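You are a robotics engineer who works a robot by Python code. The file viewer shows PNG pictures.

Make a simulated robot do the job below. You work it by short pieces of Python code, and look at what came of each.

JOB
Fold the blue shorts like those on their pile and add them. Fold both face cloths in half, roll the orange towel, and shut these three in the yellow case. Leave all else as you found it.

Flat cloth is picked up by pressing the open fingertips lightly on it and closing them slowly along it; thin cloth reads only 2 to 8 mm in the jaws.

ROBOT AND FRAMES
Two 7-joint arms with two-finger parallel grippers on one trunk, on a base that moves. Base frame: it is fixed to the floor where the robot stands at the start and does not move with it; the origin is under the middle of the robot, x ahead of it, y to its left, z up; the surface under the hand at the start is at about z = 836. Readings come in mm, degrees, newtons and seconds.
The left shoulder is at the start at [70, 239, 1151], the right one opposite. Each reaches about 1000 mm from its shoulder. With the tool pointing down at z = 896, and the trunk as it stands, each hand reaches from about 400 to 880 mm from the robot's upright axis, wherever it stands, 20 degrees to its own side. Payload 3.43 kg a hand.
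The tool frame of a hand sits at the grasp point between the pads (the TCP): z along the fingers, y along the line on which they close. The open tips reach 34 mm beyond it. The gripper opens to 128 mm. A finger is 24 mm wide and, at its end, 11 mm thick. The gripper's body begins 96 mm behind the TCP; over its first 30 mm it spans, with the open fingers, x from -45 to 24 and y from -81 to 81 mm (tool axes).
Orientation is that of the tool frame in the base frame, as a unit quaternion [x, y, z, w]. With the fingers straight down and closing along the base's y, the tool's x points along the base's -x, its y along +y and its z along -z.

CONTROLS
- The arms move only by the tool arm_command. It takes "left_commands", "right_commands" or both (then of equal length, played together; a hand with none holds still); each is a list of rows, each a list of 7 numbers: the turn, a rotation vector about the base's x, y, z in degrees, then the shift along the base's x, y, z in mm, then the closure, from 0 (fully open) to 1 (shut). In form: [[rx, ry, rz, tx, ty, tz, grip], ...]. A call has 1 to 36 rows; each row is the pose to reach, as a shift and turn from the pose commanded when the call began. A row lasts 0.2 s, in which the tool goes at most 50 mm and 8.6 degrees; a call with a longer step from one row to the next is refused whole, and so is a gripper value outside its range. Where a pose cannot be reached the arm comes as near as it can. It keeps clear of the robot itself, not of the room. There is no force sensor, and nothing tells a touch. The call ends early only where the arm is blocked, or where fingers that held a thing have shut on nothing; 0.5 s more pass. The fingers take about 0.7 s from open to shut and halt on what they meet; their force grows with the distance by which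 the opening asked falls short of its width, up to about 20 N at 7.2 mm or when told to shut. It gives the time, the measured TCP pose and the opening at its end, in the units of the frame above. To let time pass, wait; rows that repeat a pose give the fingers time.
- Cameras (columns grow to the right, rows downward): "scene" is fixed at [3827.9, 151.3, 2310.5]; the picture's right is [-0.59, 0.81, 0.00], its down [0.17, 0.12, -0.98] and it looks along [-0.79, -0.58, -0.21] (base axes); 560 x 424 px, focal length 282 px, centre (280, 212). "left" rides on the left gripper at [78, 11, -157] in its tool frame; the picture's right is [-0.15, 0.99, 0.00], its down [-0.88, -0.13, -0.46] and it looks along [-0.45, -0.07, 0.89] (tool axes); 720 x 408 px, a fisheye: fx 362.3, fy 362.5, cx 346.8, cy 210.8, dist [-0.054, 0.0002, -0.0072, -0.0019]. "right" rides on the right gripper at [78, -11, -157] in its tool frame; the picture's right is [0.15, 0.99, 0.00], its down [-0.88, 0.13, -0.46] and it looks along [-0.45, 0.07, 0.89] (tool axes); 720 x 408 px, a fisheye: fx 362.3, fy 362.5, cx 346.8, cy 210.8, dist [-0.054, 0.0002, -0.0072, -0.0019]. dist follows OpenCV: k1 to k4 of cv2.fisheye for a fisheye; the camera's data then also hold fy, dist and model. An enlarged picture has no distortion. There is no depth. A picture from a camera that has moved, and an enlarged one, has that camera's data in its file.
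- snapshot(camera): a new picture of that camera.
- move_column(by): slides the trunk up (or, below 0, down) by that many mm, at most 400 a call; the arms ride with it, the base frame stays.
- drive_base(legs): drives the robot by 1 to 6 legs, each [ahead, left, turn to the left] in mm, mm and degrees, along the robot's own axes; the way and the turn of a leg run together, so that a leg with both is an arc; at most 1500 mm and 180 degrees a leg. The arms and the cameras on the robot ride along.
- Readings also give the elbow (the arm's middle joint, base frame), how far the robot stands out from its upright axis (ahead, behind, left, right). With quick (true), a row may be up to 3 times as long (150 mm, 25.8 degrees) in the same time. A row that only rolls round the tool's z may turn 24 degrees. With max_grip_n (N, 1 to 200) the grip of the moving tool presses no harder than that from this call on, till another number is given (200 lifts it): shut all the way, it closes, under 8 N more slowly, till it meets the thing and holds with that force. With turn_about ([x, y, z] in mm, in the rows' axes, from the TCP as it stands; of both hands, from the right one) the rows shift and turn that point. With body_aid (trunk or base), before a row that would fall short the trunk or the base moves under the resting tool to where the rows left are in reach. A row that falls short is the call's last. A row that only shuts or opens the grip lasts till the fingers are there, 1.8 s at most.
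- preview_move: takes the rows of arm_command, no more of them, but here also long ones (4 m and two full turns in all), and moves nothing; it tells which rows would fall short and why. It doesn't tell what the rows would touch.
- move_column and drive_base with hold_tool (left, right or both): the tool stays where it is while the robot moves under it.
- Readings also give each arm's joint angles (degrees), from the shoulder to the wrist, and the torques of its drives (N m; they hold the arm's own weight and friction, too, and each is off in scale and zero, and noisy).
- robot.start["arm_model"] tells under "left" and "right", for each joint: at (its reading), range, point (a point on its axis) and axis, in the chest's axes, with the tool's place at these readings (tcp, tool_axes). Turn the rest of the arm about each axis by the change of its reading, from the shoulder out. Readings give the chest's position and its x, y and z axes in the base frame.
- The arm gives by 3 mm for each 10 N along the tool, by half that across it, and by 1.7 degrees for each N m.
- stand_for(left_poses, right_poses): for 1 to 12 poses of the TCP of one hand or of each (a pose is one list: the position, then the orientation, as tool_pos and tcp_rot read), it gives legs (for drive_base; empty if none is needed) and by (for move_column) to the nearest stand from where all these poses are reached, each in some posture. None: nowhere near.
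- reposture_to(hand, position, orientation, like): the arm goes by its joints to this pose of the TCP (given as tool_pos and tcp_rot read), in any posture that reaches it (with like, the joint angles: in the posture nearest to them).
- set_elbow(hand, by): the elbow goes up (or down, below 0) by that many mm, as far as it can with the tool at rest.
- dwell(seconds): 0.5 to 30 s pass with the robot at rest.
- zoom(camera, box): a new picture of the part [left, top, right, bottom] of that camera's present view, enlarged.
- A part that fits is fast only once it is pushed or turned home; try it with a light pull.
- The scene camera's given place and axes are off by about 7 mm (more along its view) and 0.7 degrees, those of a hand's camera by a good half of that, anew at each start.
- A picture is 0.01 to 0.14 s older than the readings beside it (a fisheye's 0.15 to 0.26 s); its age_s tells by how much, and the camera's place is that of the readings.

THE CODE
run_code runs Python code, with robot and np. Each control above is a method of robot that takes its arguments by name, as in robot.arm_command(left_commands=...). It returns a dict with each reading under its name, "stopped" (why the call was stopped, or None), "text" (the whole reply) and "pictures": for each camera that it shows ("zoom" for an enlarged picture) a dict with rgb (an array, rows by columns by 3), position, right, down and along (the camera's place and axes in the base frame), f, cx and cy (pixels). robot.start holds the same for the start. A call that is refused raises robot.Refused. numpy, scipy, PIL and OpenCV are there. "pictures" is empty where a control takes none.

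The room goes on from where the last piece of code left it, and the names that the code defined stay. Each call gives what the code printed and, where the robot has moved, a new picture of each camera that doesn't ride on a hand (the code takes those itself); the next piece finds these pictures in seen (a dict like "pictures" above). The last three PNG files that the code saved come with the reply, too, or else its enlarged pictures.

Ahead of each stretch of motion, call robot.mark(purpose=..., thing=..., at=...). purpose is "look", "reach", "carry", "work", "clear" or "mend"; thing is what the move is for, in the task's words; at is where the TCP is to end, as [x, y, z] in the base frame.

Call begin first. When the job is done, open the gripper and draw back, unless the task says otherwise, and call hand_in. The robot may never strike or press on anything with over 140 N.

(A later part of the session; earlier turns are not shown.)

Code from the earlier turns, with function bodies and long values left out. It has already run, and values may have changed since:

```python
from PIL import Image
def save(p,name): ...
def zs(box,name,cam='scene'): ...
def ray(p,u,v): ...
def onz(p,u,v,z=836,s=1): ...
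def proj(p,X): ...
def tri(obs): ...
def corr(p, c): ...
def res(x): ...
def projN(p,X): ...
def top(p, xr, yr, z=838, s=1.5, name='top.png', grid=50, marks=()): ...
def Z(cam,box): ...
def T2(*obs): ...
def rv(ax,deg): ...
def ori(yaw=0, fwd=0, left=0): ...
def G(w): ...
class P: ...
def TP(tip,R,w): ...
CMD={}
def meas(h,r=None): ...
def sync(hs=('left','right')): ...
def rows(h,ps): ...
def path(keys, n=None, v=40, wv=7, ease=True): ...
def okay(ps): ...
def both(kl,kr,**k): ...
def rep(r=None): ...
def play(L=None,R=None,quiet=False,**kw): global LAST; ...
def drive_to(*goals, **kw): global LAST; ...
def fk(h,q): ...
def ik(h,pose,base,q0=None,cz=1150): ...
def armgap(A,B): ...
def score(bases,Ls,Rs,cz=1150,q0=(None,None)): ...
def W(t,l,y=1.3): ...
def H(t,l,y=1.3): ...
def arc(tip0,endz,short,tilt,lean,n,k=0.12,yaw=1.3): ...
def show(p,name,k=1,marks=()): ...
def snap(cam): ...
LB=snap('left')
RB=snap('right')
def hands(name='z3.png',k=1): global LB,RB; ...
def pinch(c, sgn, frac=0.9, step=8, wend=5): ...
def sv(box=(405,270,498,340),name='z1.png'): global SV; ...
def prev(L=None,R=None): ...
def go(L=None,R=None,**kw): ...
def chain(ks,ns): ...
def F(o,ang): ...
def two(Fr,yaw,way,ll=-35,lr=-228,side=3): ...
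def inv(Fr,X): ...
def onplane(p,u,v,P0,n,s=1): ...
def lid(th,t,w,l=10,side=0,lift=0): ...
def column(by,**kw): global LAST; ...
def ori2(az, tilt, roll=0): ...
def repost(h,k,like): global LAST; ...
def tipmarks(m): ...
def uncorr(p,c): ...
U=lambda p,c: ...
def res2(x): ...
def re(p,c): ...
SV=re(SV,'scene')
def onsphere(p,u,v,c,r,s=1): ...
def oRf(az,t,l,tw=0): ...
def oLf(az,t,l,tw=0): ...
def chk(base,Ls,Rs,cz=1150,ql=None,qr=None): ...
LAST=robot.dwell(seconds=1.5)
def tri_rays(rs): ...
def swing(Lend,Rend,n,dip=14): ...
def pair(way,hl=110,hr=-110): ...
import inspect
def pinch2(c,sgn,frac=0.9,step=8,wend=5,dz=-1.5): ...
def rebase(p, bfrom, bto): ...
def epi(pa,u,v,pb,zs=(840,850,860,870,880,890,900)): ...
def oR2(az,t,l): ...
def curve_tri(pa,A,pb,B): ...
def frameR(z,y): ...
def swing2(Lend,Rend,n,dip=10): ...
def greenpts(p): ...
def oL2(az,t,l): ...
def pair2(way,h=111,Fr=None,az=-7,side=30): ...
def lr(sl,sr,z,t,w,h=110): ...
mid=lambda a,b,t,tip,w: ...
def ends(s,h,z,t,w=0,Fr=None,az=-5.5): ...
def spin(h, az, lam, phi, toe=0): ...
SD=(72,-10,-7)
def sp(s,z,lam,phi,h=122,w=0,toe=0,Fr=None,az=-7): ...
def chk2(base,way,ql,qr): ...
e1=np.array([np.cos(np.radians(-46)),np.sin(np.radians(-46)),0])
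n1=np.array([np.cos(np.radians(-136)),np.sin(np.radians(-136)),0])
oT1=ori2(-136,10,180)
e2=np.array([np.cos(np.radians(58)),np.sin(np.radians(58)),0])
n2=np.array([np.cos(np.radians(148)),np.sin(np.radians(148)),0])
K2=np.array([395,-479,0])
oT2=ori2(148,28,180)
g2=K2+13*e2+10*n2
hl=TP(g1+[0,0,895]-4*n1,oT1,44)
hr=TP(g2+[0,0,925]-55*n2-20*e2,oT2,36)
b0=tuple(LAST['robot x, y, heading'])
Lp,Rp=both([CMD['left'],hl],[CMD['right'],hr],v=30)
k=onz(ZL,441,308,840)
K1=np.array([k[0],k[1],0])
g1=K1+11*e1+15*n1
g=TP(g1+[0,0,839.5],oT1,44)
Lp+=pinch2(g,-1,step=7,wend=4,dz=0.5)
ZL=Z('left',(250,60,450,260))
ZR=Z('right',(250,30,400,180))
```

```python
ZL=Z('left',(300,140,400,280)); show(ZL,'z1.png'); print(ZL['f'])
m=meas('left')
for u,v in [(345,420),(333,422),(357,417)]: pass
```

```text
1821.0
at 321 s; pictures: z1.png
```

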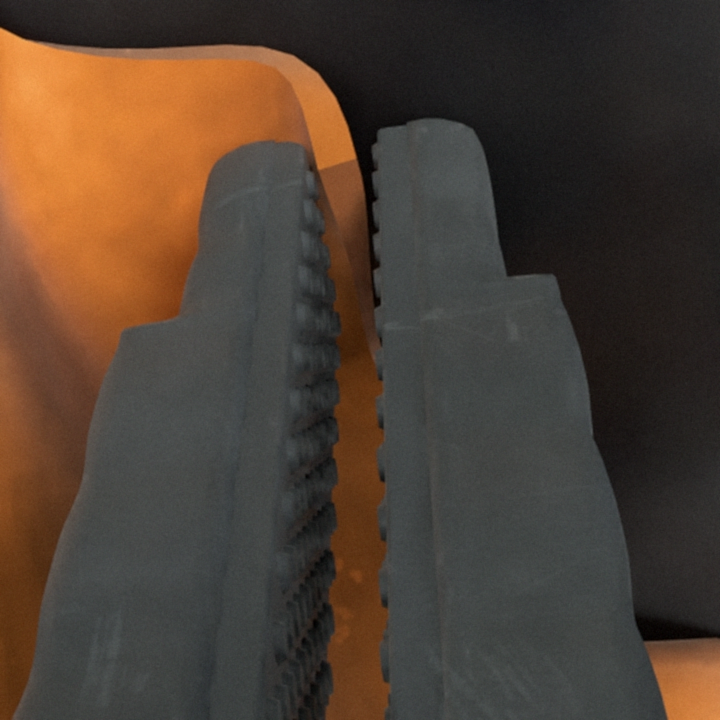

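```python
m=meas('left')
def intool(p,u,v,h,y0=0):
    m=meas(h); o,d=ray(p,u,v) if isinstance(ray(p,u,v),tuple) else (np.array(p['position']),ray(p,u,v))
    ol=m.R.inv().apply(o-m.tip()); dl=m.R.inv().apply(d); return ol,dl
ol,dl=intool(ZL,338,167,'left'); print(ol)
for u,v in [(338,167),(310,80),(200,50),(360,345)]:
    ol,dl=intool(ZL,u,v,'left')
    print((u,v),[ (ol+dl*(z-ol[2])/dl[2]).round(1).tolist() for z in (-30,-20,-10,0)])
print('corner2',onz(ZR,357,519,842),'hook',onz(ZR,440,500,845),'ridge',onz(ZR,447,400,845),onz(ZR,475,272,845))
```

```text
[  80.83   11.04 -192.64]
(338, 167) [[19.5, 0.7, -30.0], [15.7, 0.1, -20.0], [12.0, -0.5, -10.0], [8.2, -1.2, 0.0]]
(310, 80) [[28.4, -0.6, -30.0], [25.2, -1.3, -20.0], [21.9, -2.0, -10.0], [18.7, -2.7, 0.0]]
(200, 50) [[32.7, -10.2, -30.0], [29.7, -11.5, -20.0], [26.8, -12.8, -10.0], [23.8, -14.1, 0.0]]
(360, 345) [[0.5, 0.1, -30.0], [-4.4, -0.6, -20.0], [-9.4, -1.2, -10.0], [-14.3, -1.9, 0.0]]
corner2 [ 372.4 -476.2  842. ] hook [ 393.7 -478.8  845. ] ridge [ 402.3 -462.2  845. ] [ 416.3 -443.8  845. ]
at 321 s; pictures: none, as the robot has not moved
```

```python
e2=np.array([np.cos(np.radians(62)),np.sin(np.radians(62)),0]); n2=np.array([np.cos(np.radians(152)),np.sin(np.radians(152)),0])
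K2=np.array([394,-479,0]); oT2=ori2(152,28,180)
def r2(b,z,w,a=11.5): return TP(K2+a*e2+b*n2+[0,0,z],oT2,w)
robot.mark(purpose='reach',thing='orange towel',at=[405,-470,875])
Lend=TP(CMD['left'].tip()+[4,4,22],ori2(-130,40,180),0)
Lp=path([CMD['left'],Lend],n=6)
Rp=path([CMD['right'],r2(-14,893,35,4),r2(4,862,34),r2(10,849.5,34)],n=7)
Lp+=[Lend]
go(Lp,Rp)
ZL=Z('left',(250,60,450,260)); ZR=Z('right',(270,80,430,240))
Image.fromarray(np.hstack([ZL['rgb'],ZR['rgb']])).save('z2.png'); sv((388,262,428,292))
```

```text
t 322.5 stopped None base [43.5, -300.4, -7.9]
  left tip [ 528.5 -346.8  862.2] err [ 0.4 -0.4  0.3] 0.1 w 2.6 q [73, 37, -83, 106, 110, -68, 29] elb [523.0, 105.0, 1076.0]
  right tip [ 390.9 -463.7  849.6] err [0.3 0.2 0.1] 0.3 w 34.6 q [64, 38, -73, 123, -79, 95, 14] elb [369.0, -831.0, 1033.0]
at 323 s; pictures: scene, z2.png, z1.png
```

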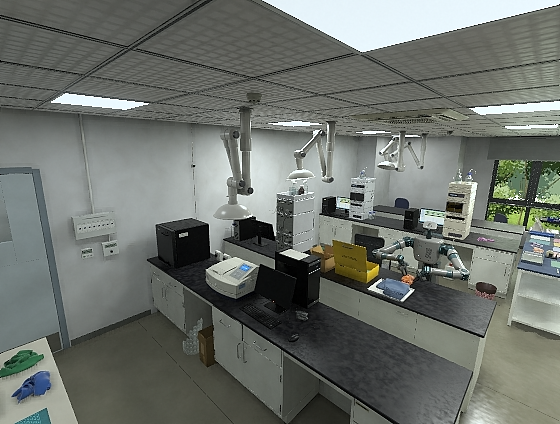

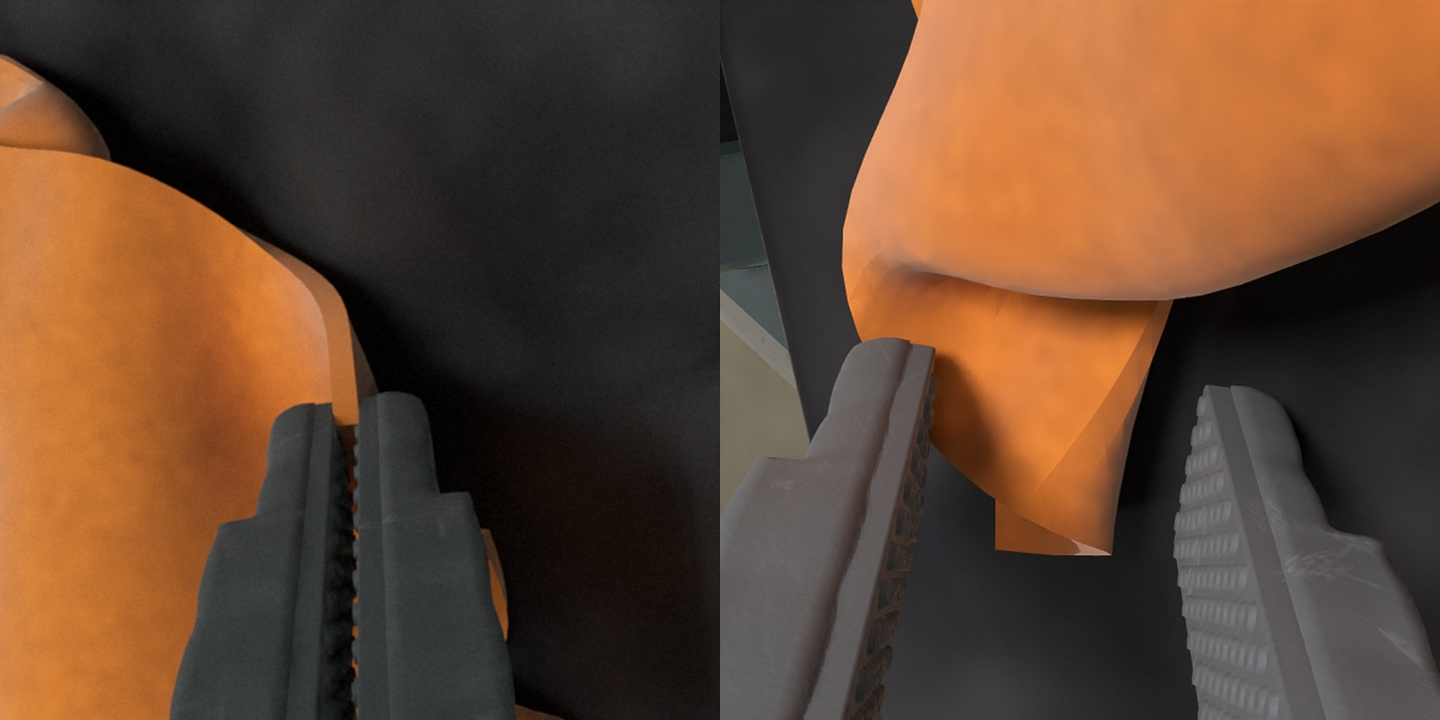

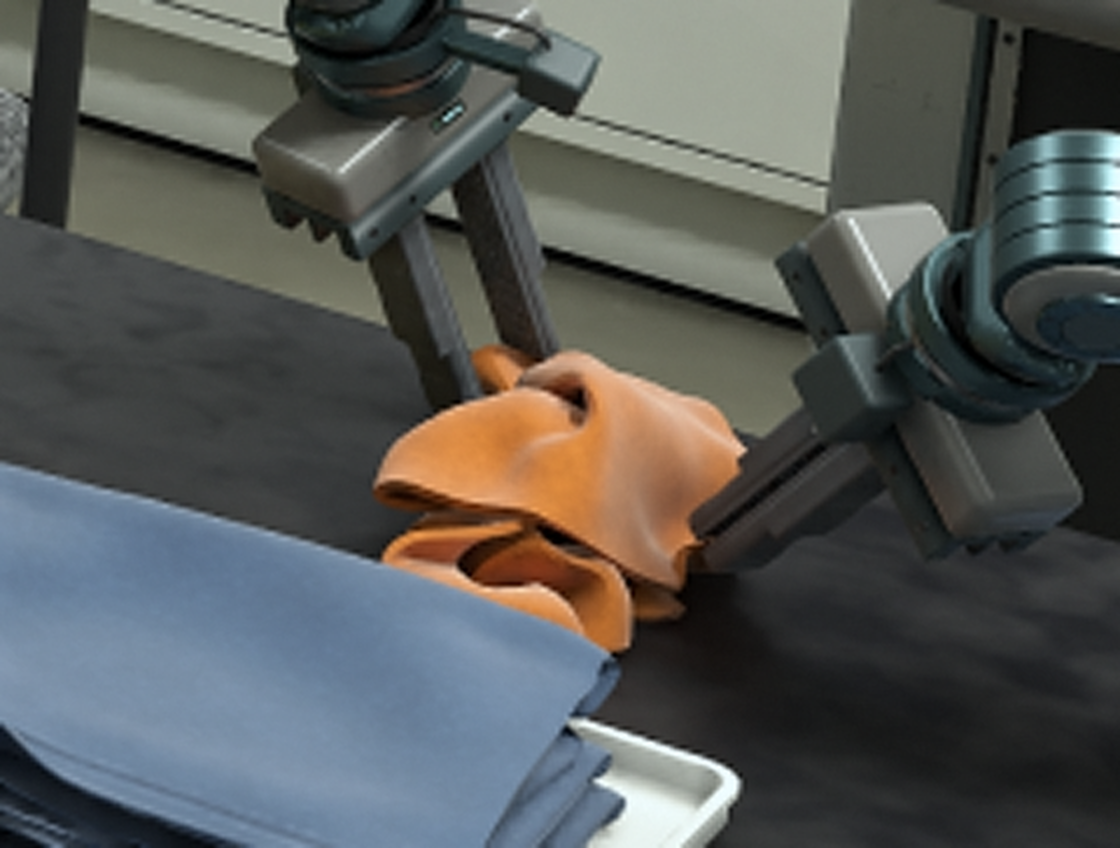

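```python
Rp=[r2(14,849,32),r2(17,847.5,26),r2(19,846,19),r2(20.5,844.5,12),r2(21,843.5,0),r2(21,843.5,0)]
go(None,Rp)
ZL=Z('left',(300,140,400,280)); ZR=Z('right',(270,80,430,240))
Image.fromarray(np.hstack([ZL['rgb'],ZR['rgb']])).save('z2.png')
```

```text
t 324.2 stopped None base [43.5, -300.4, -7.9]
  left tip [ 528.  -346.6  862.3] err [-0.1 -0.2  0.4] 0.1 w 2.6 q [73, 37, -83, 106, 110, -68, 29] elb [523.0, 105.0, 1076.0]
  right tip [ 381.8 -459.   844.7] err [ 0.9 -0.2  1.2] 0.3 w 4.5 q [64, 38, -73, 124, -80, 94, 16] elb [368.0, -829.0, 1028.0]
at 324 s; pictures: scene, z2.png
```

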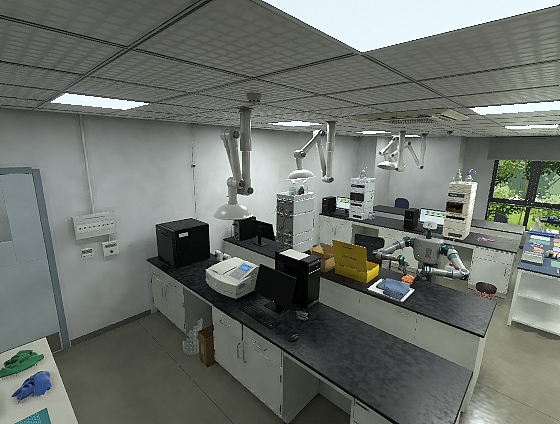

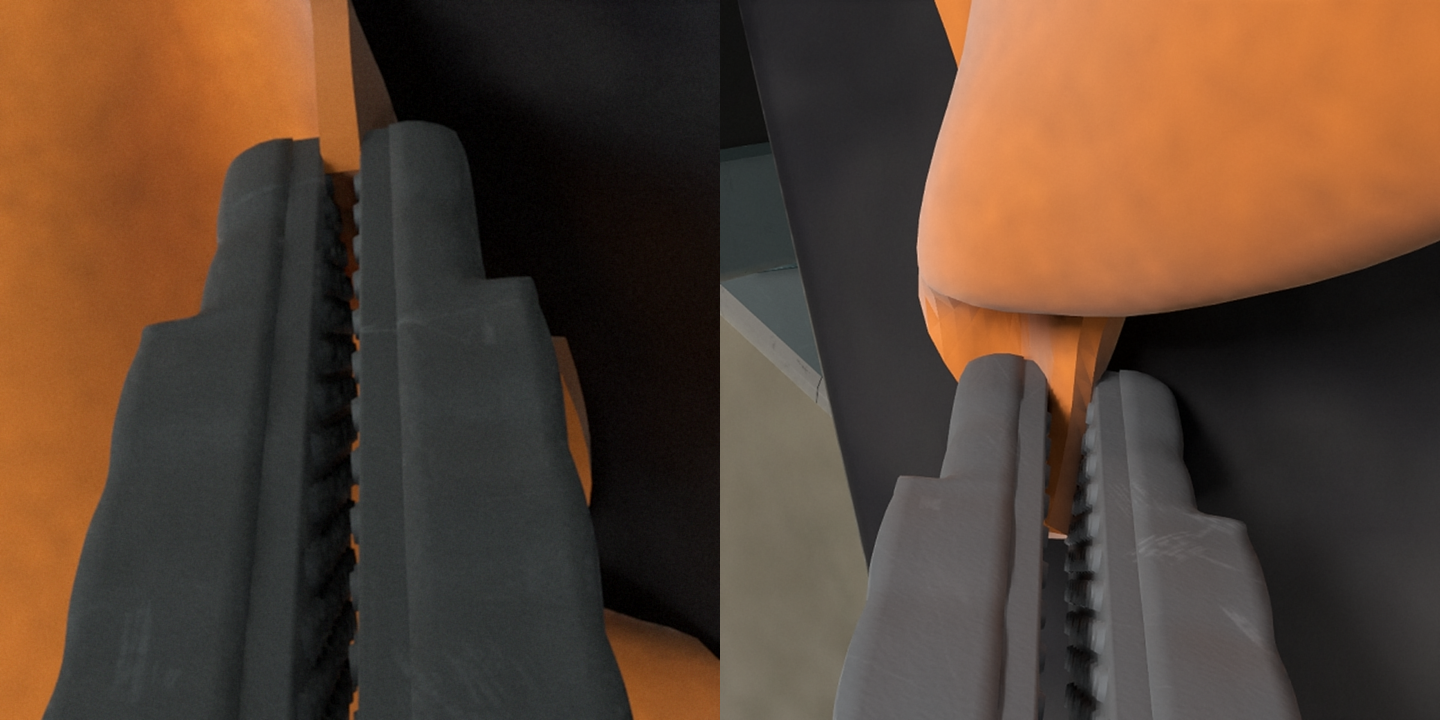

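```python
Fa=F((43.5,-300.4),-8)
k1=(TP((524,-325,905),spin('left',-35,50,82),0),TP((408,-458,895),spin('right',35,58,85),0))
k2=(TP((512,-288,1005),spin('left',-20,43,45),0),TP((458,-458,1000),spin('right',10,46,45),0))
k3=sp(455,1120,35,0,h=95,Fr=Fa,az=-8)
for a,b in [(CMD['left'],k1[0]),(k1[0],k2[0]),(k2[0],k3[0]),(CMD['right'],k1[1]),(k1[1],k2[1]),(k2[1],k3[1])]: print(round(np.degrees((a.R.inv()*b.R).magnitude())))
Lp,Rp=both([CMD['left'],k1[0],k2[0],k3[0]],[CMD['right'],k1[1],k2[1],k3[1]],v=30,wv=7.5)
print(len(Lp),[round(np.linalg.norm(a.tip()-b.tip())) for a,b in zip(Lp,Rp)])
b0=tuple(LAST['robot x, y, heading'])
chk2(b0,[((a,b),1178) for a,b in list(zip(Lp,Rp))[::3]+[(Lp[-1],Rp[-1])]],LAST['left_joint angles'],LAST['right_joint angles'])
print(prev(Lp,Rp))
```

```text
12
49
54
32
63
59
23 [187, 188, 189, 189, 188, 187, 186, 185, 184, 183, 183, 183, 183, 184, 185, 185, 186, 187, 188, 188, 189, 190, 190]
1178 L 0 [73, 38, -83, 107, 110, -68, 33] [524.0, 114.0, 1082.0] R 0 [63, 39, -73, 125, -79, 93, 19] [368.0, -835.0, 1030.0]
1178 L 0 [77, 42, -82, 112, 112, -66, 46] [514.0, 143.0, 1106.0] R 0 [64, 43, -70, 125, -77, 89, 31] [352.0, -856.0, 1043.0]
1178 L 0 [79, 47, -81, 116, 116, -64, 61] [499.0, 171.0, 1125.0] R 0 [65, 46, -67, 126, -73, 83, 47] [335.0, -876.0, 1059.0]
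1178 L 0 [82, 52, -82, 120, 118, -60, 79] [480.0, 199.0, 1144.0] R 0 [68, 50, -65, 124, -68, 78, 66] [322.0, -892.0, 1078.0]
1178 L 0 [86, 56, -82, 123, 121, -56, 98] [462.0, 221.0, 1166.0] R 0 [71, 53, -64, 125, -65, 72, 90] [307.0, -907.0, 1101.0]
1178 L 0 [90, 59, -82, 125, 125, -53, 115] [444.0, 239.0, 1184.0] R 0 [74, 56, -63, 125, -60, 66, 111] [291.0, -921.0, 1122.0]
1178 L 0 [94, 61, -83, 127, 127, -51, 131] [430.0, 251.0, 1201.0] R 0 [78, 59, -64, 127, -58, 61, 132] [277.0, -931.0, 1143.0]
1178 L 0 [98, 63, -84, 128, 128, -49, 144] [419.0, 259.0, 1215.0] R 0 [82, 61, -64, 128, -58, 57, 150] [267.0, -937.0, 1162.0]
1178 L 0 [99, 63, -84, 128, 128, -49, 148] [417.0, 260.0, 1219.0] R 0 [84, 61, -64, 129, -58, 56, 155] [264.0, -938.0, 1167.0]
True
at 324 s; pictures: scene
```

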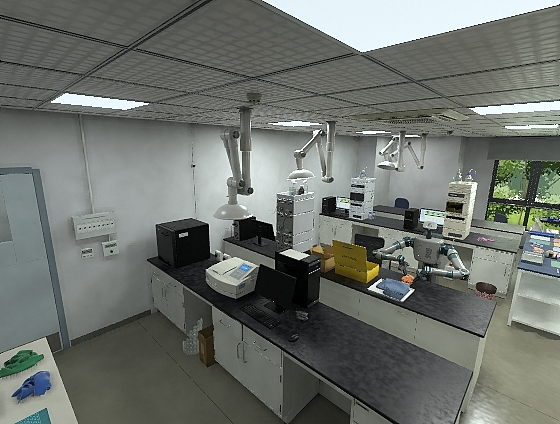

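```python
k3=sp(455,1120,27,0,h=97,Fr=Fa,az=-8)
Lp,Rp=both([CMD['left'],k1[0],k2[0],k3[0]],[CMD['right'],k1[1],k2[1],k3[1]],v=30,wv=7.5)
robot.mark(purpose='carry',thing='orange towel',at=[510,-240,1375])
go(Lp,Rp)
column(240)
hands(); sv((380,222,470,290))
```

```text
t 329.6 stopped None base [43.5, -300.4, -7.9]
  left tip [ 507.6 -268.  1120. ] err [ 0.2 -0.3 -0. ] 0.4 w 2.6 q [93, 66, -81, 128, 134, -44, 138] elb [398.0, 274.0, 1192.0]
  right tip [ 481.2 -460.1 1119.7] err [ 0.5 -0.3 -0.4] 0.2 w 4.5 q [76, 64, -61, 129, -54, 50, 147] elb [237.0, -946.0, 1143.0]
t 333.6 stopped None base [43.5, -300.4, -7.9]
  left tip [ 507.6 -267.9 1359.3] err [0. 0. 0.] 0.0 w 2.6 q [93, 66, -82, 129, 134, -44, 138] elb [397.0, 274.0, 1434.0]
  right tip [ 481.2 -459.7 1359.3] err [0. 0. 0.] 0.0 w 4.5 q [76, 64, -61, 129, -54, 50, 147] elb [236.0, -946.0, 1384.0]
chest [48.1, -301.8, 1419.1]
at 334 s; pictures: scene, z3.png, z1.png
```

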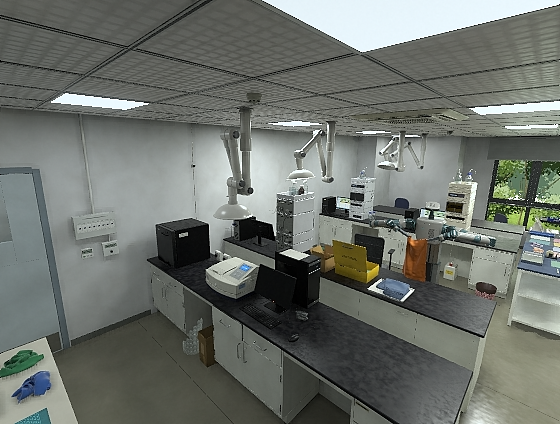

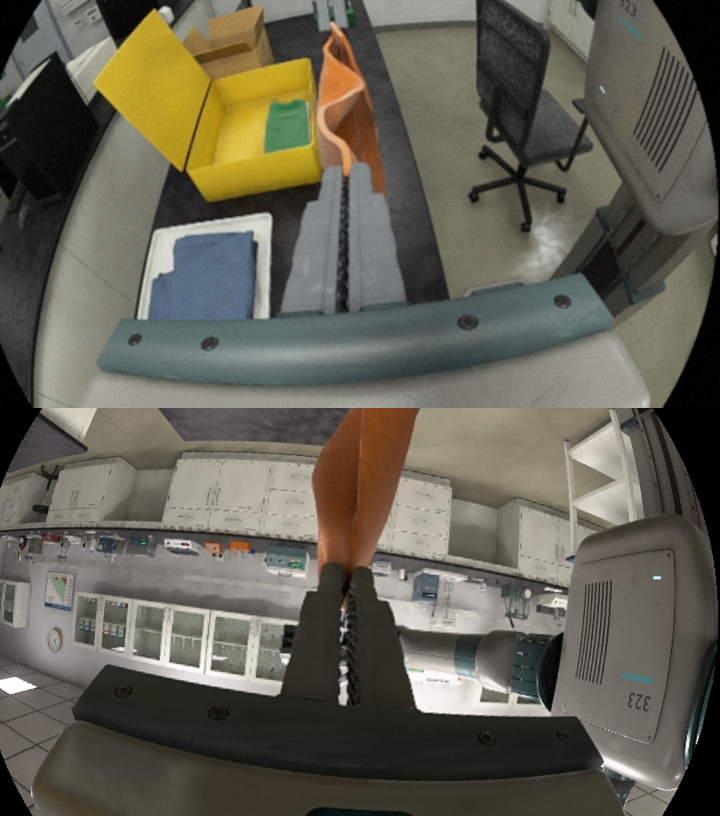

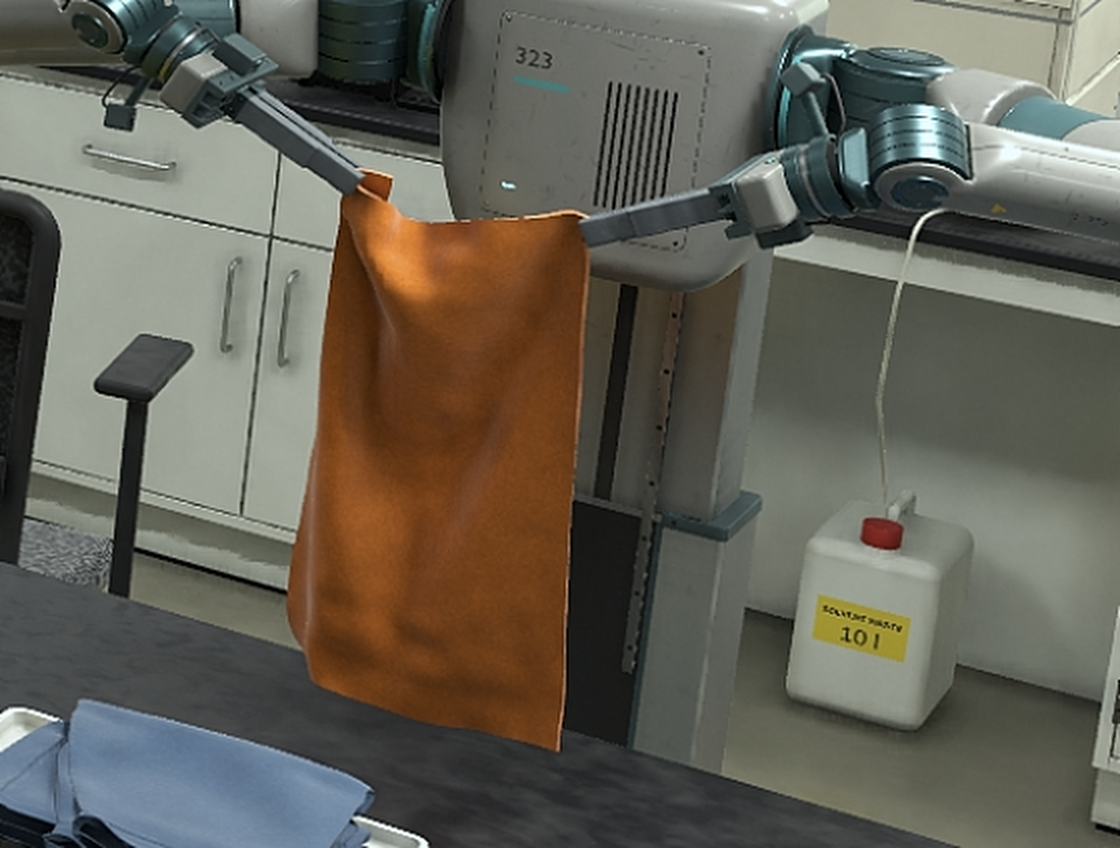

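```python
pl=CMD['left'].tip(); nrm=np.array([np.cos(np.radians(-8)),np.sin(np.radians(-8)),0])
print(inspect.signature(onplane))
def onpl(p,u,v,pt,n,s=1):
    o=np.array(p['position']); r=ray(p,u/s,v/s); d=r[1] if isinstance(r,tuple) else r
    return o+d*((pt-o)@n)/(d@n)
for u,v in [(559,751),(313,681),(288,610),(585,214),(590,250),(575,500),(342,200)]:
    print((u,v),inv(Fa,onpl(SV,u,v,pl,nrm,2)))
ZL=Z('left',(280,0,420,200)); ZR=Z('right',(280,0,420,200))
Image.fromarray(np.hstack([ZL['rgb'],ZR['rgb']])).save('z2.png'); sv((400,228,436,255))
```

```text
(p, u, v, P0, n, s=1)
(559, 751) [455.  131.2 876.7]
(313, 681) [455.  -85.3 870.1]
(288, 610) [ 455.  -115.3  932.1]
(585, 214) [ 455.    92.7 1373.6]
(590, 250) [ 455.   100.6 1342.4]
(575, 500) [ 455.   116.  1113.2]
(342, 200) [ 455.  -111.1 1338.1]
at 336 s; pictures: z2.png, z1.png
```

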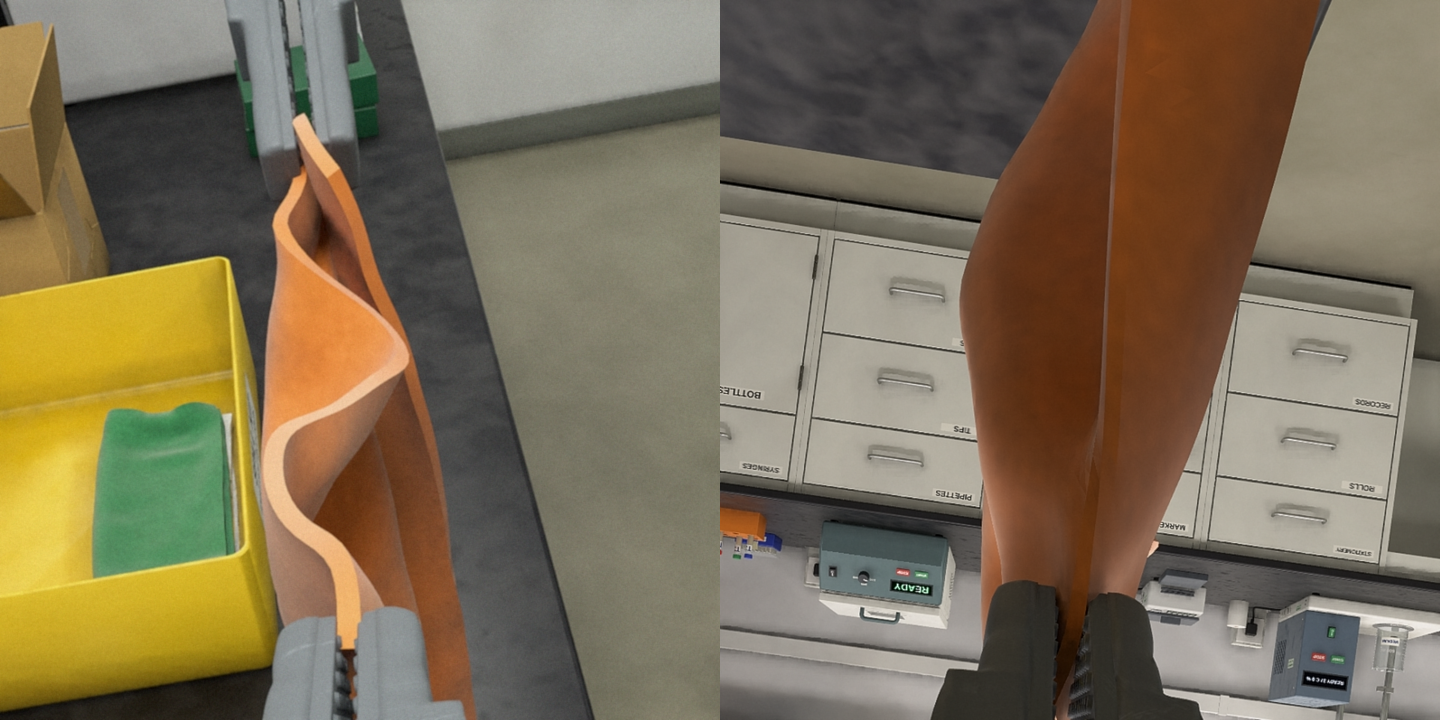

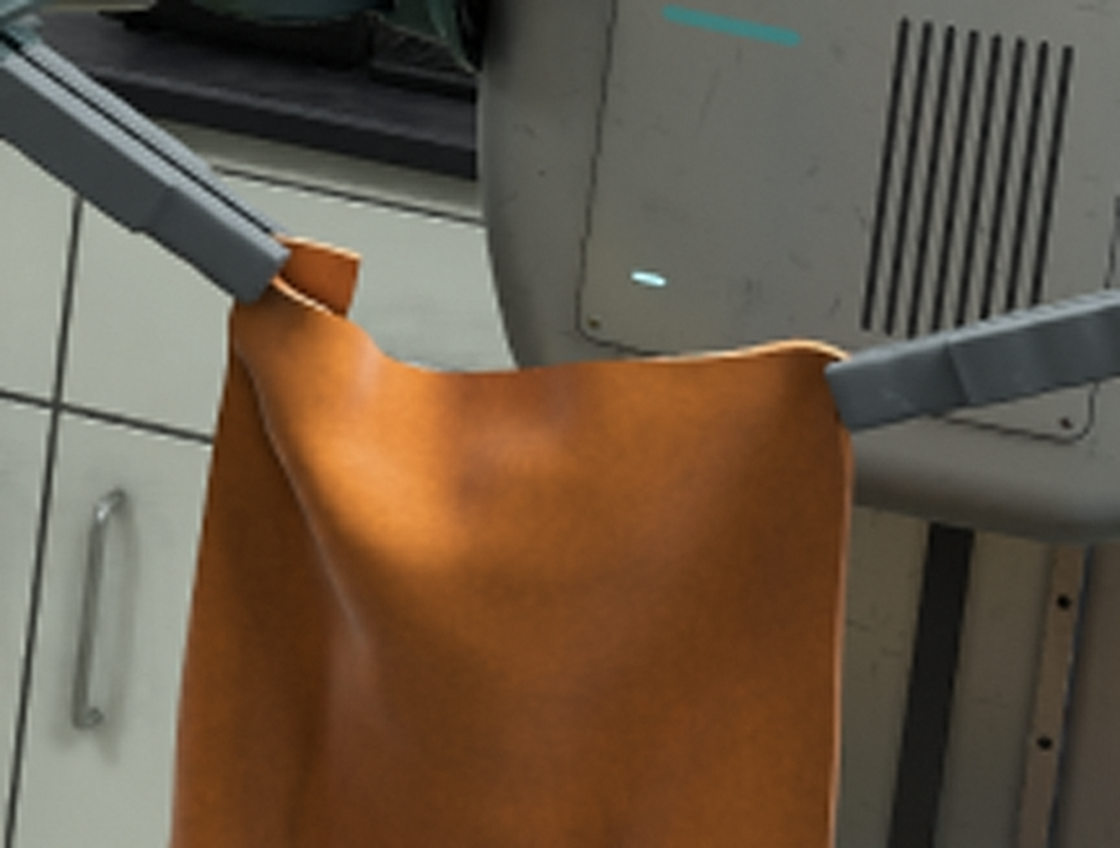

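```python
robot.mark(purpose='carry',thing='orange towel',at=[536,60,1375])
drive_to(SD)
hands(); sv((400,232,490,300))
```

```text
legs [[-9.4, 291.6, 0.9]]
t 339.0 stopped None base [73.4, -10.1, -6.9]
  left tip [ 535.3   29.2 1360.3] err [0. 0. 0.] 0.0 w 2.6 q [93, 66, -82, 129, 134, -44, 138] elb [415.0, 570.0, 1434.0]
  right tip [ 512.6 -163.  1359.6] err [0. 0. 0.] 0.0 w 4.5 q [76, 64, -61, 129, -54, 50, 147] elb [278.0, -653.0, 1385.0]
at 340 s; pictures: scene, z3.png, z1.png
```

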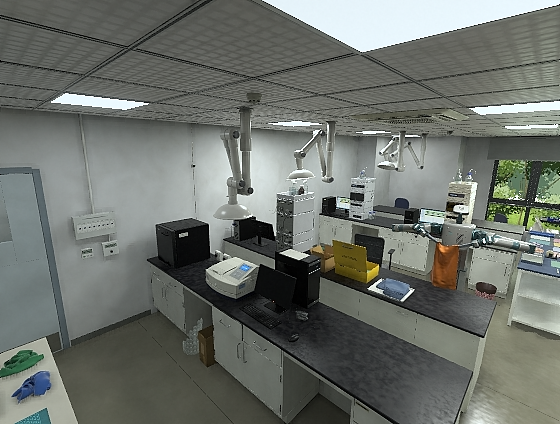

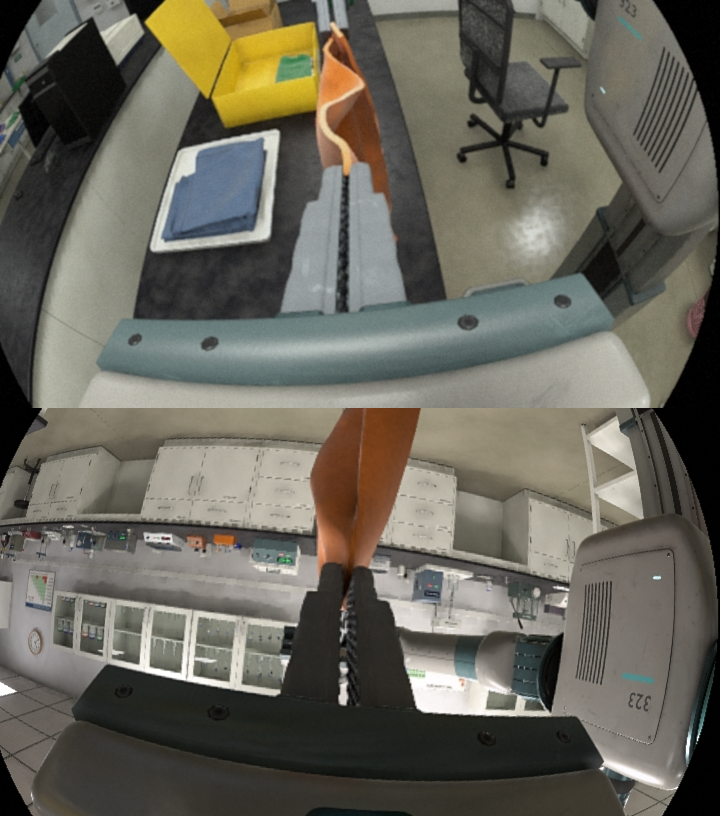

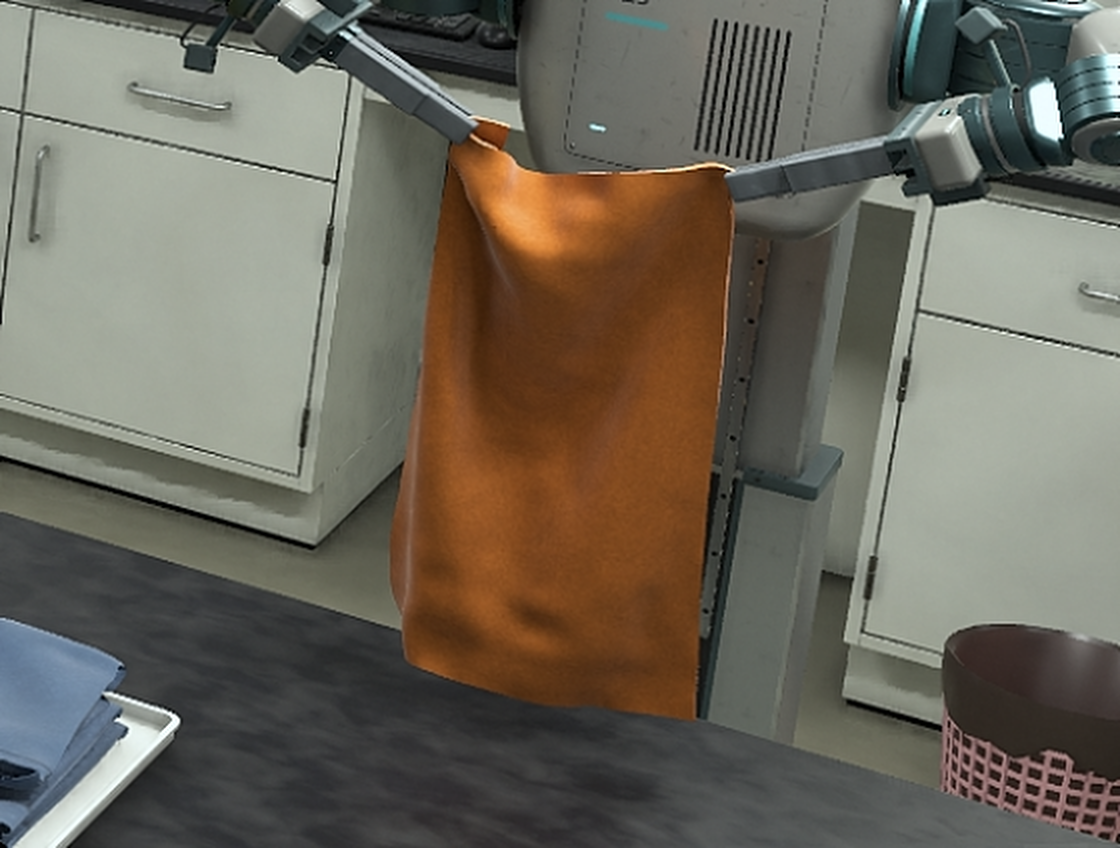

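```python
ZL=Z('left',(280,0,420,200)); sv((432,238,468,265)); show(ZL,'z2.png')
Fd=F(tuple(LAST['robot x, y, heading'][:2]),-7); b0=tuple(LAST['robot x, y, heading'])
way=[(sp(380,1345,25,0,h=112),1419),(sp(450,1290,25,0,h=112),1419),(sp(600,1150,28,0,h=112,toe=10),1419),(sp(600,1150,28,0,h=112,toe=10),1250),(sp(750,1010,32,-15,h=112,toe=25),1250),(sp(860,900,36,-35,h=112,toe=35),1250),(sp(900,862,38,-45,h=112,toe=40),1250),(sp(940,862,38,-45,h=130,toe=45),1250)]
chk2(b0,way,LAST['left_joint angles'],LAST['right_joint angles'])
```

```text
1419 L 0 [90, 76, -82, 141, 134, -39, 138] [360.0, 606.0, 1426.0] R 0 [72, 74, -61, 141, -51, 43, 144] [209.0, -676.0, 1390.0]
1419 L 0 [83, 70, -85, 129, 134, -39, 126] [399.0, 585.0, 1402.0] R 0 [66, 68, -64, 130, -53, 45, 134] [247.0, -663.0, 1357.0]
1419 L 0 [72, 57, -88, 106, 130, -33, 117] [464.0, 527.0, 1342.0] R 0 [59, 56, -70, 106, -62, 41, 126] [311.0, -620.0, 1293.0]
1250 L 0 [90, 59, -86, 110, 131, -42, 134] [466.0, 535.0, 1254.0] R 0 [76, 57, -67, 110, -60, 50, 142] [329.0, -629.0, 1201.0]
1250 L 0 [84, 46, -97, 89, 126, -29, 148] [527.0, 463.0, 1217.0] R 0 [72, 46, -77, 90, -71, 39, 157] [390.0, -577.0, 1159.0]
1250 L 0 [78, 31, -99, 62, 132, -27, 160] [570.0, 366.0, 1165.0] R 0 [69, 31, -80, 63, -70, 35, 170] [452.0, -494.0, 1120.0]
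1250 L 0 [75, 24, -100, 49, 135, -27, 168] [581.0, 313.0, 1145.0] R 0 [74, 24, -96, 49, -51, 28, 171] [486.0, -449.0, 1138.0]
1250 L 0 [74, 18, -97, 34, 137, -31, 165] [586.0, 272.0, 1136.0] R 0 [73, 19, -93, 35, -48, 32, 168] [502.0, -410.0, 1131.0]
at 342 s; pictures: z1.png, z2.png
```

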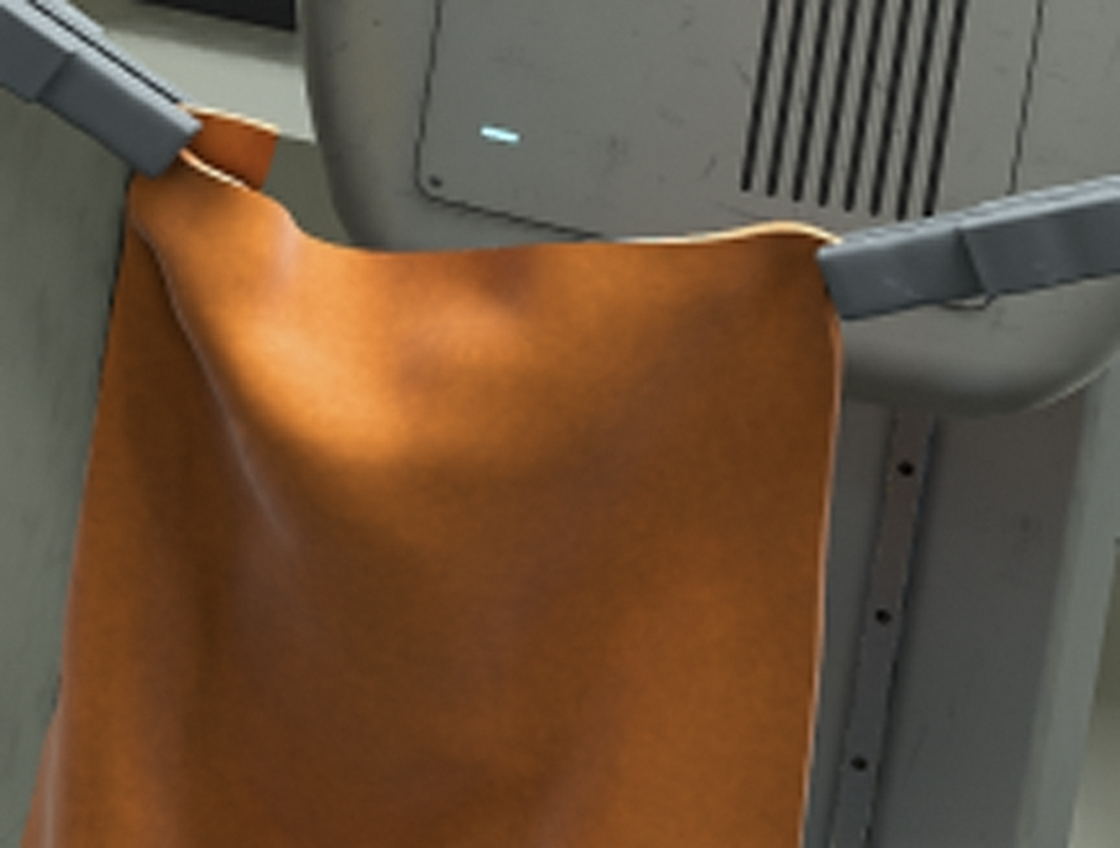

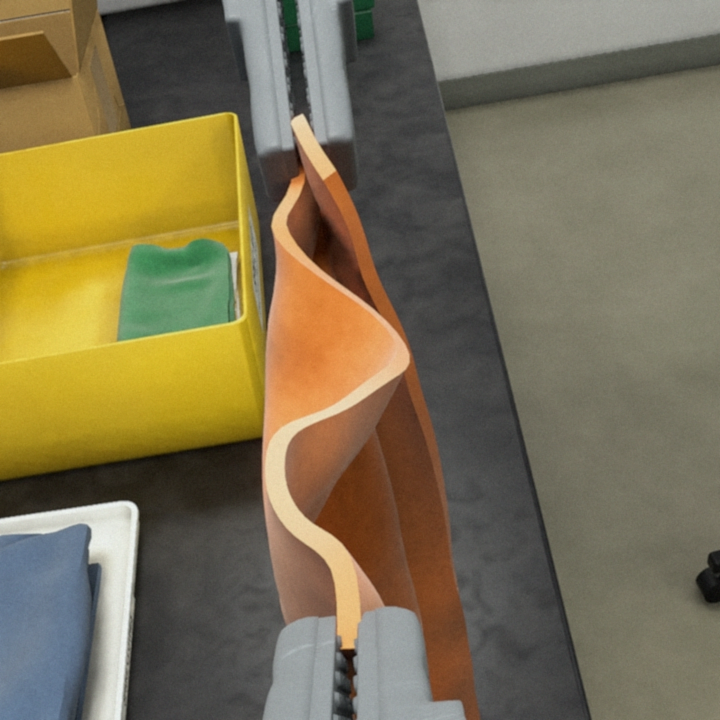

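```python
robot.mark(purpose='work',thing='orange towel',at=[700,45,1165])
ks=[sp(420,1358,26,0,h=102),sp(385,1350,25,0,h=105)]
L1,R1=both([CMD['left']]+[k[0] for k in ks],[CMD['right']]+[k[1] for k in ks],v=17)
ks2=[ks[-1],sp(420,1330,25,0,h=105),sp(480,1290,25,0,h=105),sp(550,1225,26,0,h=105,toe=5),sp(620,1150,28,0,h=105,toe=10)]
L2,R2=both([k[0] for k in ks2],[k[1] for k in ks2],v=26)
go(L1+L2,R1+R2)
hands(); sv((410,250,490,310))
```

```text
t 347.2 stopped None base [73.4, -10.2, -6.9]
  left tip [ 701.4   17.8 1149.6] err [-0.1 -0.7 -0.5] 0.3 w 2.6 q [72, 54, -87, 102, 131, -35, 116] elb [471.0, 512.0, 1339.0]
  right tip [ 675.7 -190.4 1150.3] err [-0.3 -0.5  0.3] 0.0 w 4.5 q [60, 53, -69, 103, -63, 43, 126] elb [322.0, -609.0, 1287.0]
at 348 s; pictures: scene, z3.png, z1.png
```

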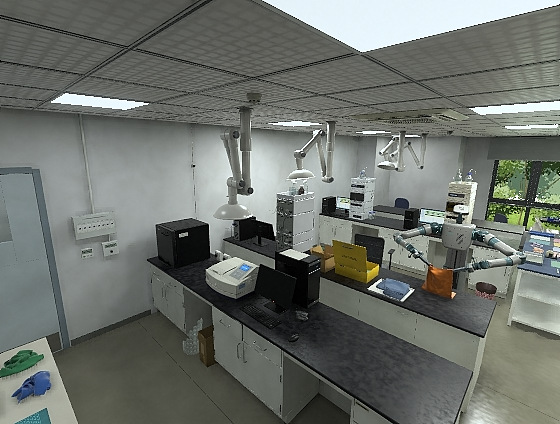

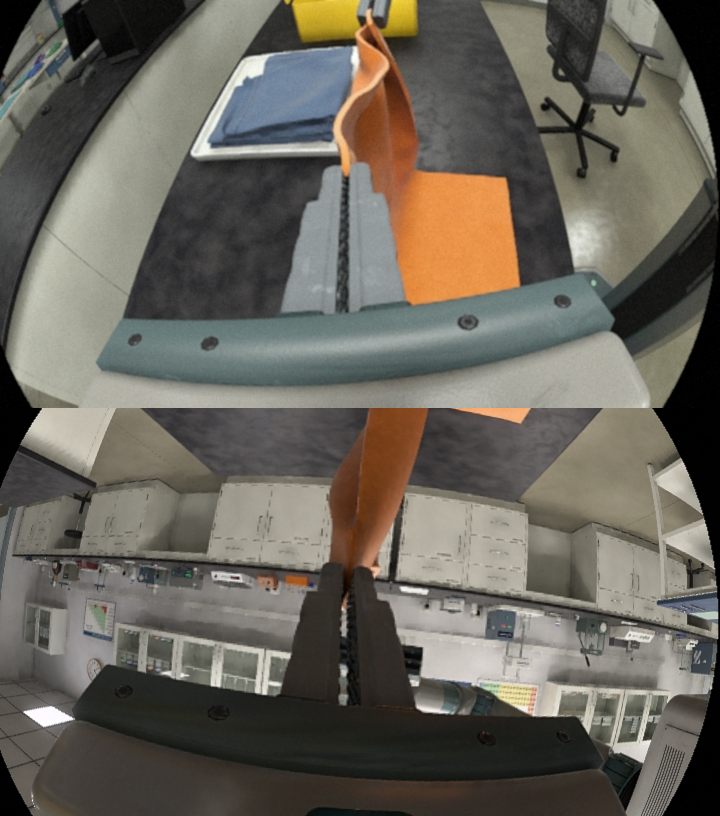

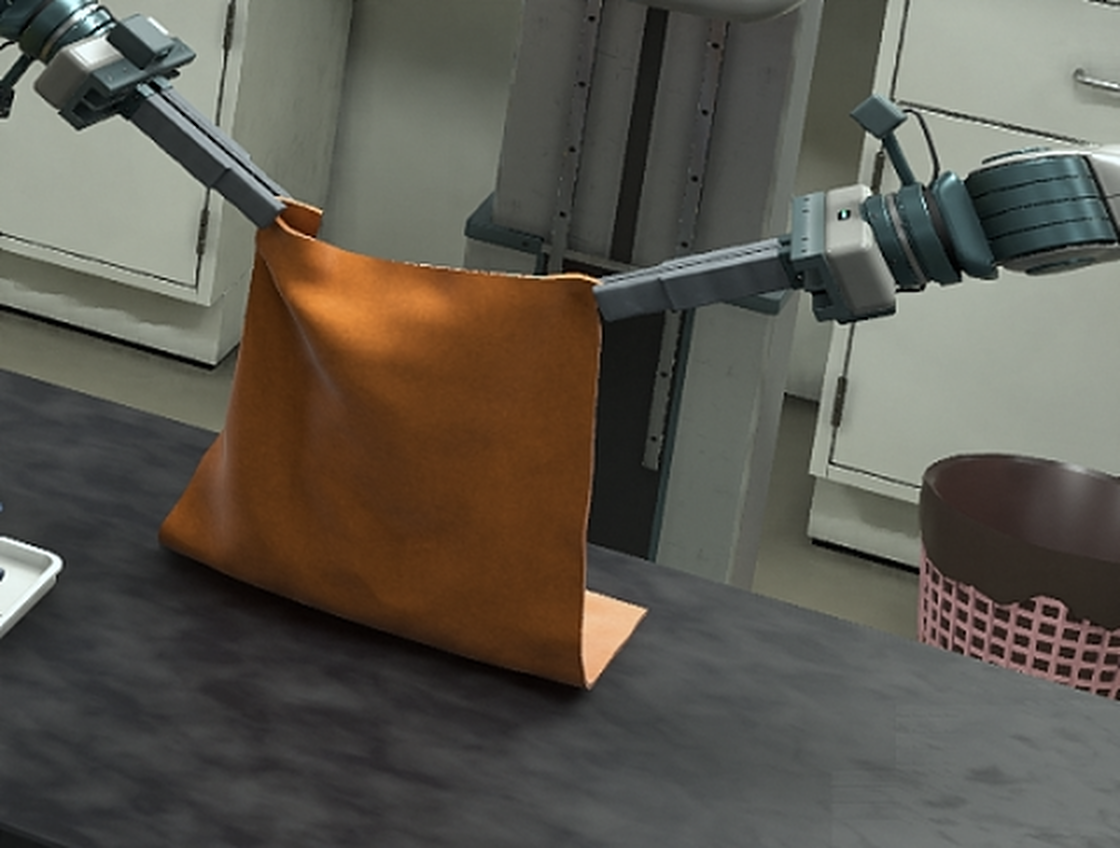

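```python
print('right corner',inv(Fd,onz(LB,506,178,840)),'edge',inv(Fd,onz(LB,519,288,840)),'right side',inv(Fd,onz(LB,425,171,840)))
print('left corner',inv(Fd,onz(RB,521,14,840)),inv(Fd,onz(SV,648/2,608/2,839)),'left side',inv(Fd,onz(RB,460,1,840)),inv(Fd,onz(SV,592/2,684/2,839)))
print('bench edge',inv(Fd,onz(LB,545,130,836)),inv(Fd,onz(LB,572,262,836)))
print('tray',inv(Fd,onz(LB,200,160,856)),inv(Fd,onz(LB,335,156,856)))
```

```text
right corner [ 414.3 -161.5  840. ] edge [420.3  40.9 840. ] right side [ 558.  -173.3  840. ]
left corner [420.1 128.6 840. ] [410.1 132.  839. ] left side [516.6 130.5 840. ] [569. 129. 839.]
bench edge [ 298.4 -296.9  836. ] [318.9  -0.5 836. ]
tray [ 995.2 -197.6  856. ] [ 714.6 -194.   856. ]
at 348 s; pictures: none, as the robot has not moved
```

```python
column(-170,hold_tool='both')
Fe=F(tuple(Fd(418,-17,0)[:2]),-2)
def sq(s,z,lam,phi,toe,hl=136,hr=-90,w=0,Fr=None,az=-2):
    Fr=Fr or Fe
    return TP(Fr(s,hl,z),spin('left',az,lam,phi,toe),w),TP(Fr(s,hr,z),spin('right',az,lam,phi,toe),w)
print(inv(Fe,CMD['left'].tip()),inv(Fe,CMD['right'].tip()))
ks=[sq(285,1085,32,-5,16,hl=128,hr=-93),sq(365,1005,38,-12,22,hl=135,hr=-90),sq(435,930,44,-20,28),sq(478,885,48,-26,32),sq(495,866,50,-30,34)]
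Lp,Rp=both([CMD['left']]+[k[0] for k in ks],[CMD['right']]+[k[1] for k in ks],v=26)
print(len(Lp),[round(np.linalg.norm(a.tip()-b.tip())) for a,b in zip(Lp,Rp)])
b0=tuple(LAST['robot x, y, heading'])
chk2(b0,[(k,1250) for k in ks],LAST['left_joint angles'],LAST['right_joint angles'])
for k in ks: print('right cam',inv(Fd,k[1].p+k[1].R.apply([78,-11,-157])))
print(prev(Lp,Rp))
```

```text
t 350.5 stopped None base [73.4, -10.2, -6.9]
  left tip [ 701.2   18.5 1150.7] err [0. 0. 0.] 0.0 w 2.6 q [91, 56, -87, 106, 132, -43, 132] elb [474.0, 521.0, 1257.0]
  right tip [ 675.7 -190.2 1150.6] err [0. 0. 0.] 0.0 w 4.5 q [77, 54, -66, 107, -60, 51, 142] elb [341.0, -618.0, 1199.0]
chest [76.9, -12.8, 1249.8]
[ 211.5  103.8 1150.7] [ 193.3 -105.6 1150.6]
16 [213, 216, 219, 222, 222, 223, 224, 225, 226, 226, 226, 226, 226, 226, 226, 226]
1250 L 0 [90, 54, -95, 100, 125, -35, 142] [491.0, 510.0, 1252.0] R 0 [75, 43, -70, 89, -62, 54, 139] [408.0, -567.0, 1179.0]
1250 L 0 [88, 45, -99, 85, 124, -35, 148] [530.0, 460.0, 1234.0] R 0 [75, 34, -76, 72, -67, 52, 143] [453.0, -513.0, 1166.0]
1250 L 0 [84, 35, -102, 66, 125, -35, 154] [566.0, 393.0, 1209.0] R 0 [75, 22, -79, 50, -69, 53, 147] [496.0, -438.0, 1152.0]
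1250 L 0 [81, 27, -103, 50, 127, -39, 157] [585.0, 333.0, 1185.0] R 0 [75, 9, -78, 22, -67, 57, 142] [528.0, -340.0, 1150.0]
1250 L 0 [80, 22, -103, 41, 128, -41, 160] [590.0, 299.0, 1173.0] R 11 [76, 2, -79, 10, -65, 56, 142] [535.0, -294.0, 1152.0]
right cam [ 675.2 -285.5 1119.5]
right cam [ 726.1 -263.4 1060.7]
right cam [ 769.5 -238.1 1007.2]
right cam [ 797.1 -217.4  976.8]
right cam [ 806.5 -205.5  965.4]
PREVIEW right hand would fall short: row 15, 16 (row 15: the arm is stretched; short by 9.0 mm and 2.0 degrees; the last pose is in reach with the trunk moved by -100.0 mm; with body_aid the robot looks for a place from which the rows are in reach)
False
at 351 s; pictures: scene
```

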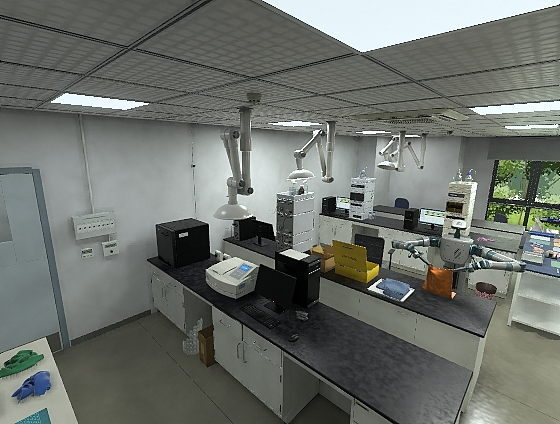

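```python
def sq2(s,z,lam,phi,toeL,toeR,hl=136,hr=-90,w=0):
    return TP(Fe(s,hl,z),spin('left',-2,lam,phi,toeL),w),TP(Fe(s,hr,z),spin('right',-2,lam,phi*0.7,toeR),w)
ks=[sq2(285,1085,32,-5,16,20,hl=128,hr=-93),sq2(365,1005,38,-12,22,32,hl=135,hr=-90),sq2(435,930,43,-20,28,44),sq2(478,885,46,-26,32,52),sq2(493,866,47,-30,34,56)]
Lp,Rp=both([CMD['left']]+[k[0] for k in ks],[CMD['right']]+[k[1] for k in ks],v=26)
chk2(b0,[(k,1250) for k in ks],LAST['left_joint angles'],LAST['right_joint angles'])
for k in ks: print('right cam',inv(Fd,k[1].p+k[1].R.apply([78,-11,-157])),'body',inv(Fd,k[1].p+k[1].R.apply([0,81,-96])),inv(Fd,k[1].p+k[1].R.apply([0,-81,-96])))
print(prev(Lp,Rp))
```

```text
1250 L 0 [90, 54, -95, 100, 125, -35, 142] [491.0, 510.0, 1252.0] R 0 [76, 45, -72, 92, -66, 50, 143] [400.0, -574.0, 1182.0]
1250 L 0 [88, 45, -99, 85, 124, -35, 148] [530.0, 460.0, 1234.0] R 0 [76, 37, -79, 82, -78, 43, 159] [439.0, -532.0, 1172.0]
1250 L 0 [84, 36, -102, 67, 125, -35, 153] [564.0, 395.0, 1205.0] R 0 [86, 27, -107, 67, -68, 27, 171] [490.0, -470.0, 1216.0]
1250 L 0 [80, 27, -101, 51, 128, -37, 156] [582.0, 340.0, 1179.0] R 0 [89, 16, -124, 54, -48, 20, 171] [523.0, -400.0, 1226.0]
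1250 L 0 [79, 24, -101, 44, 129, -38, 158] [586.0, 314.0, 1167.0] R 0 [89, 11, -132, 48, -36, 18, 171] [533.0, -366.0, 1222.0]
right cam [ 663.3 -283.1 1119.6] body [ 604.1 -167.8 1158.1] [ 758.9 -214.8 1149.7]
right cam [ 698.7 -251.9 1060.5] body [ 674.9 -123.3 1094.4] [ 811.  -209.  1075.7]
right cam [ 731.3 -213.7 1003. ] body [ 746.7  -82.8 1033. ] [ 852.  -202.5 1004.3]
right cam [ 754.7 -183.3  968.5] body [796.8 -57.9 996.1] [ 875.1 -195.3  960.9]
right cam [ 761.  -167.3  953.3] body [817.  -47.4 980.9] [ 879.2 -191.6  941.3]
True
at 351 s; pictures: scene
```

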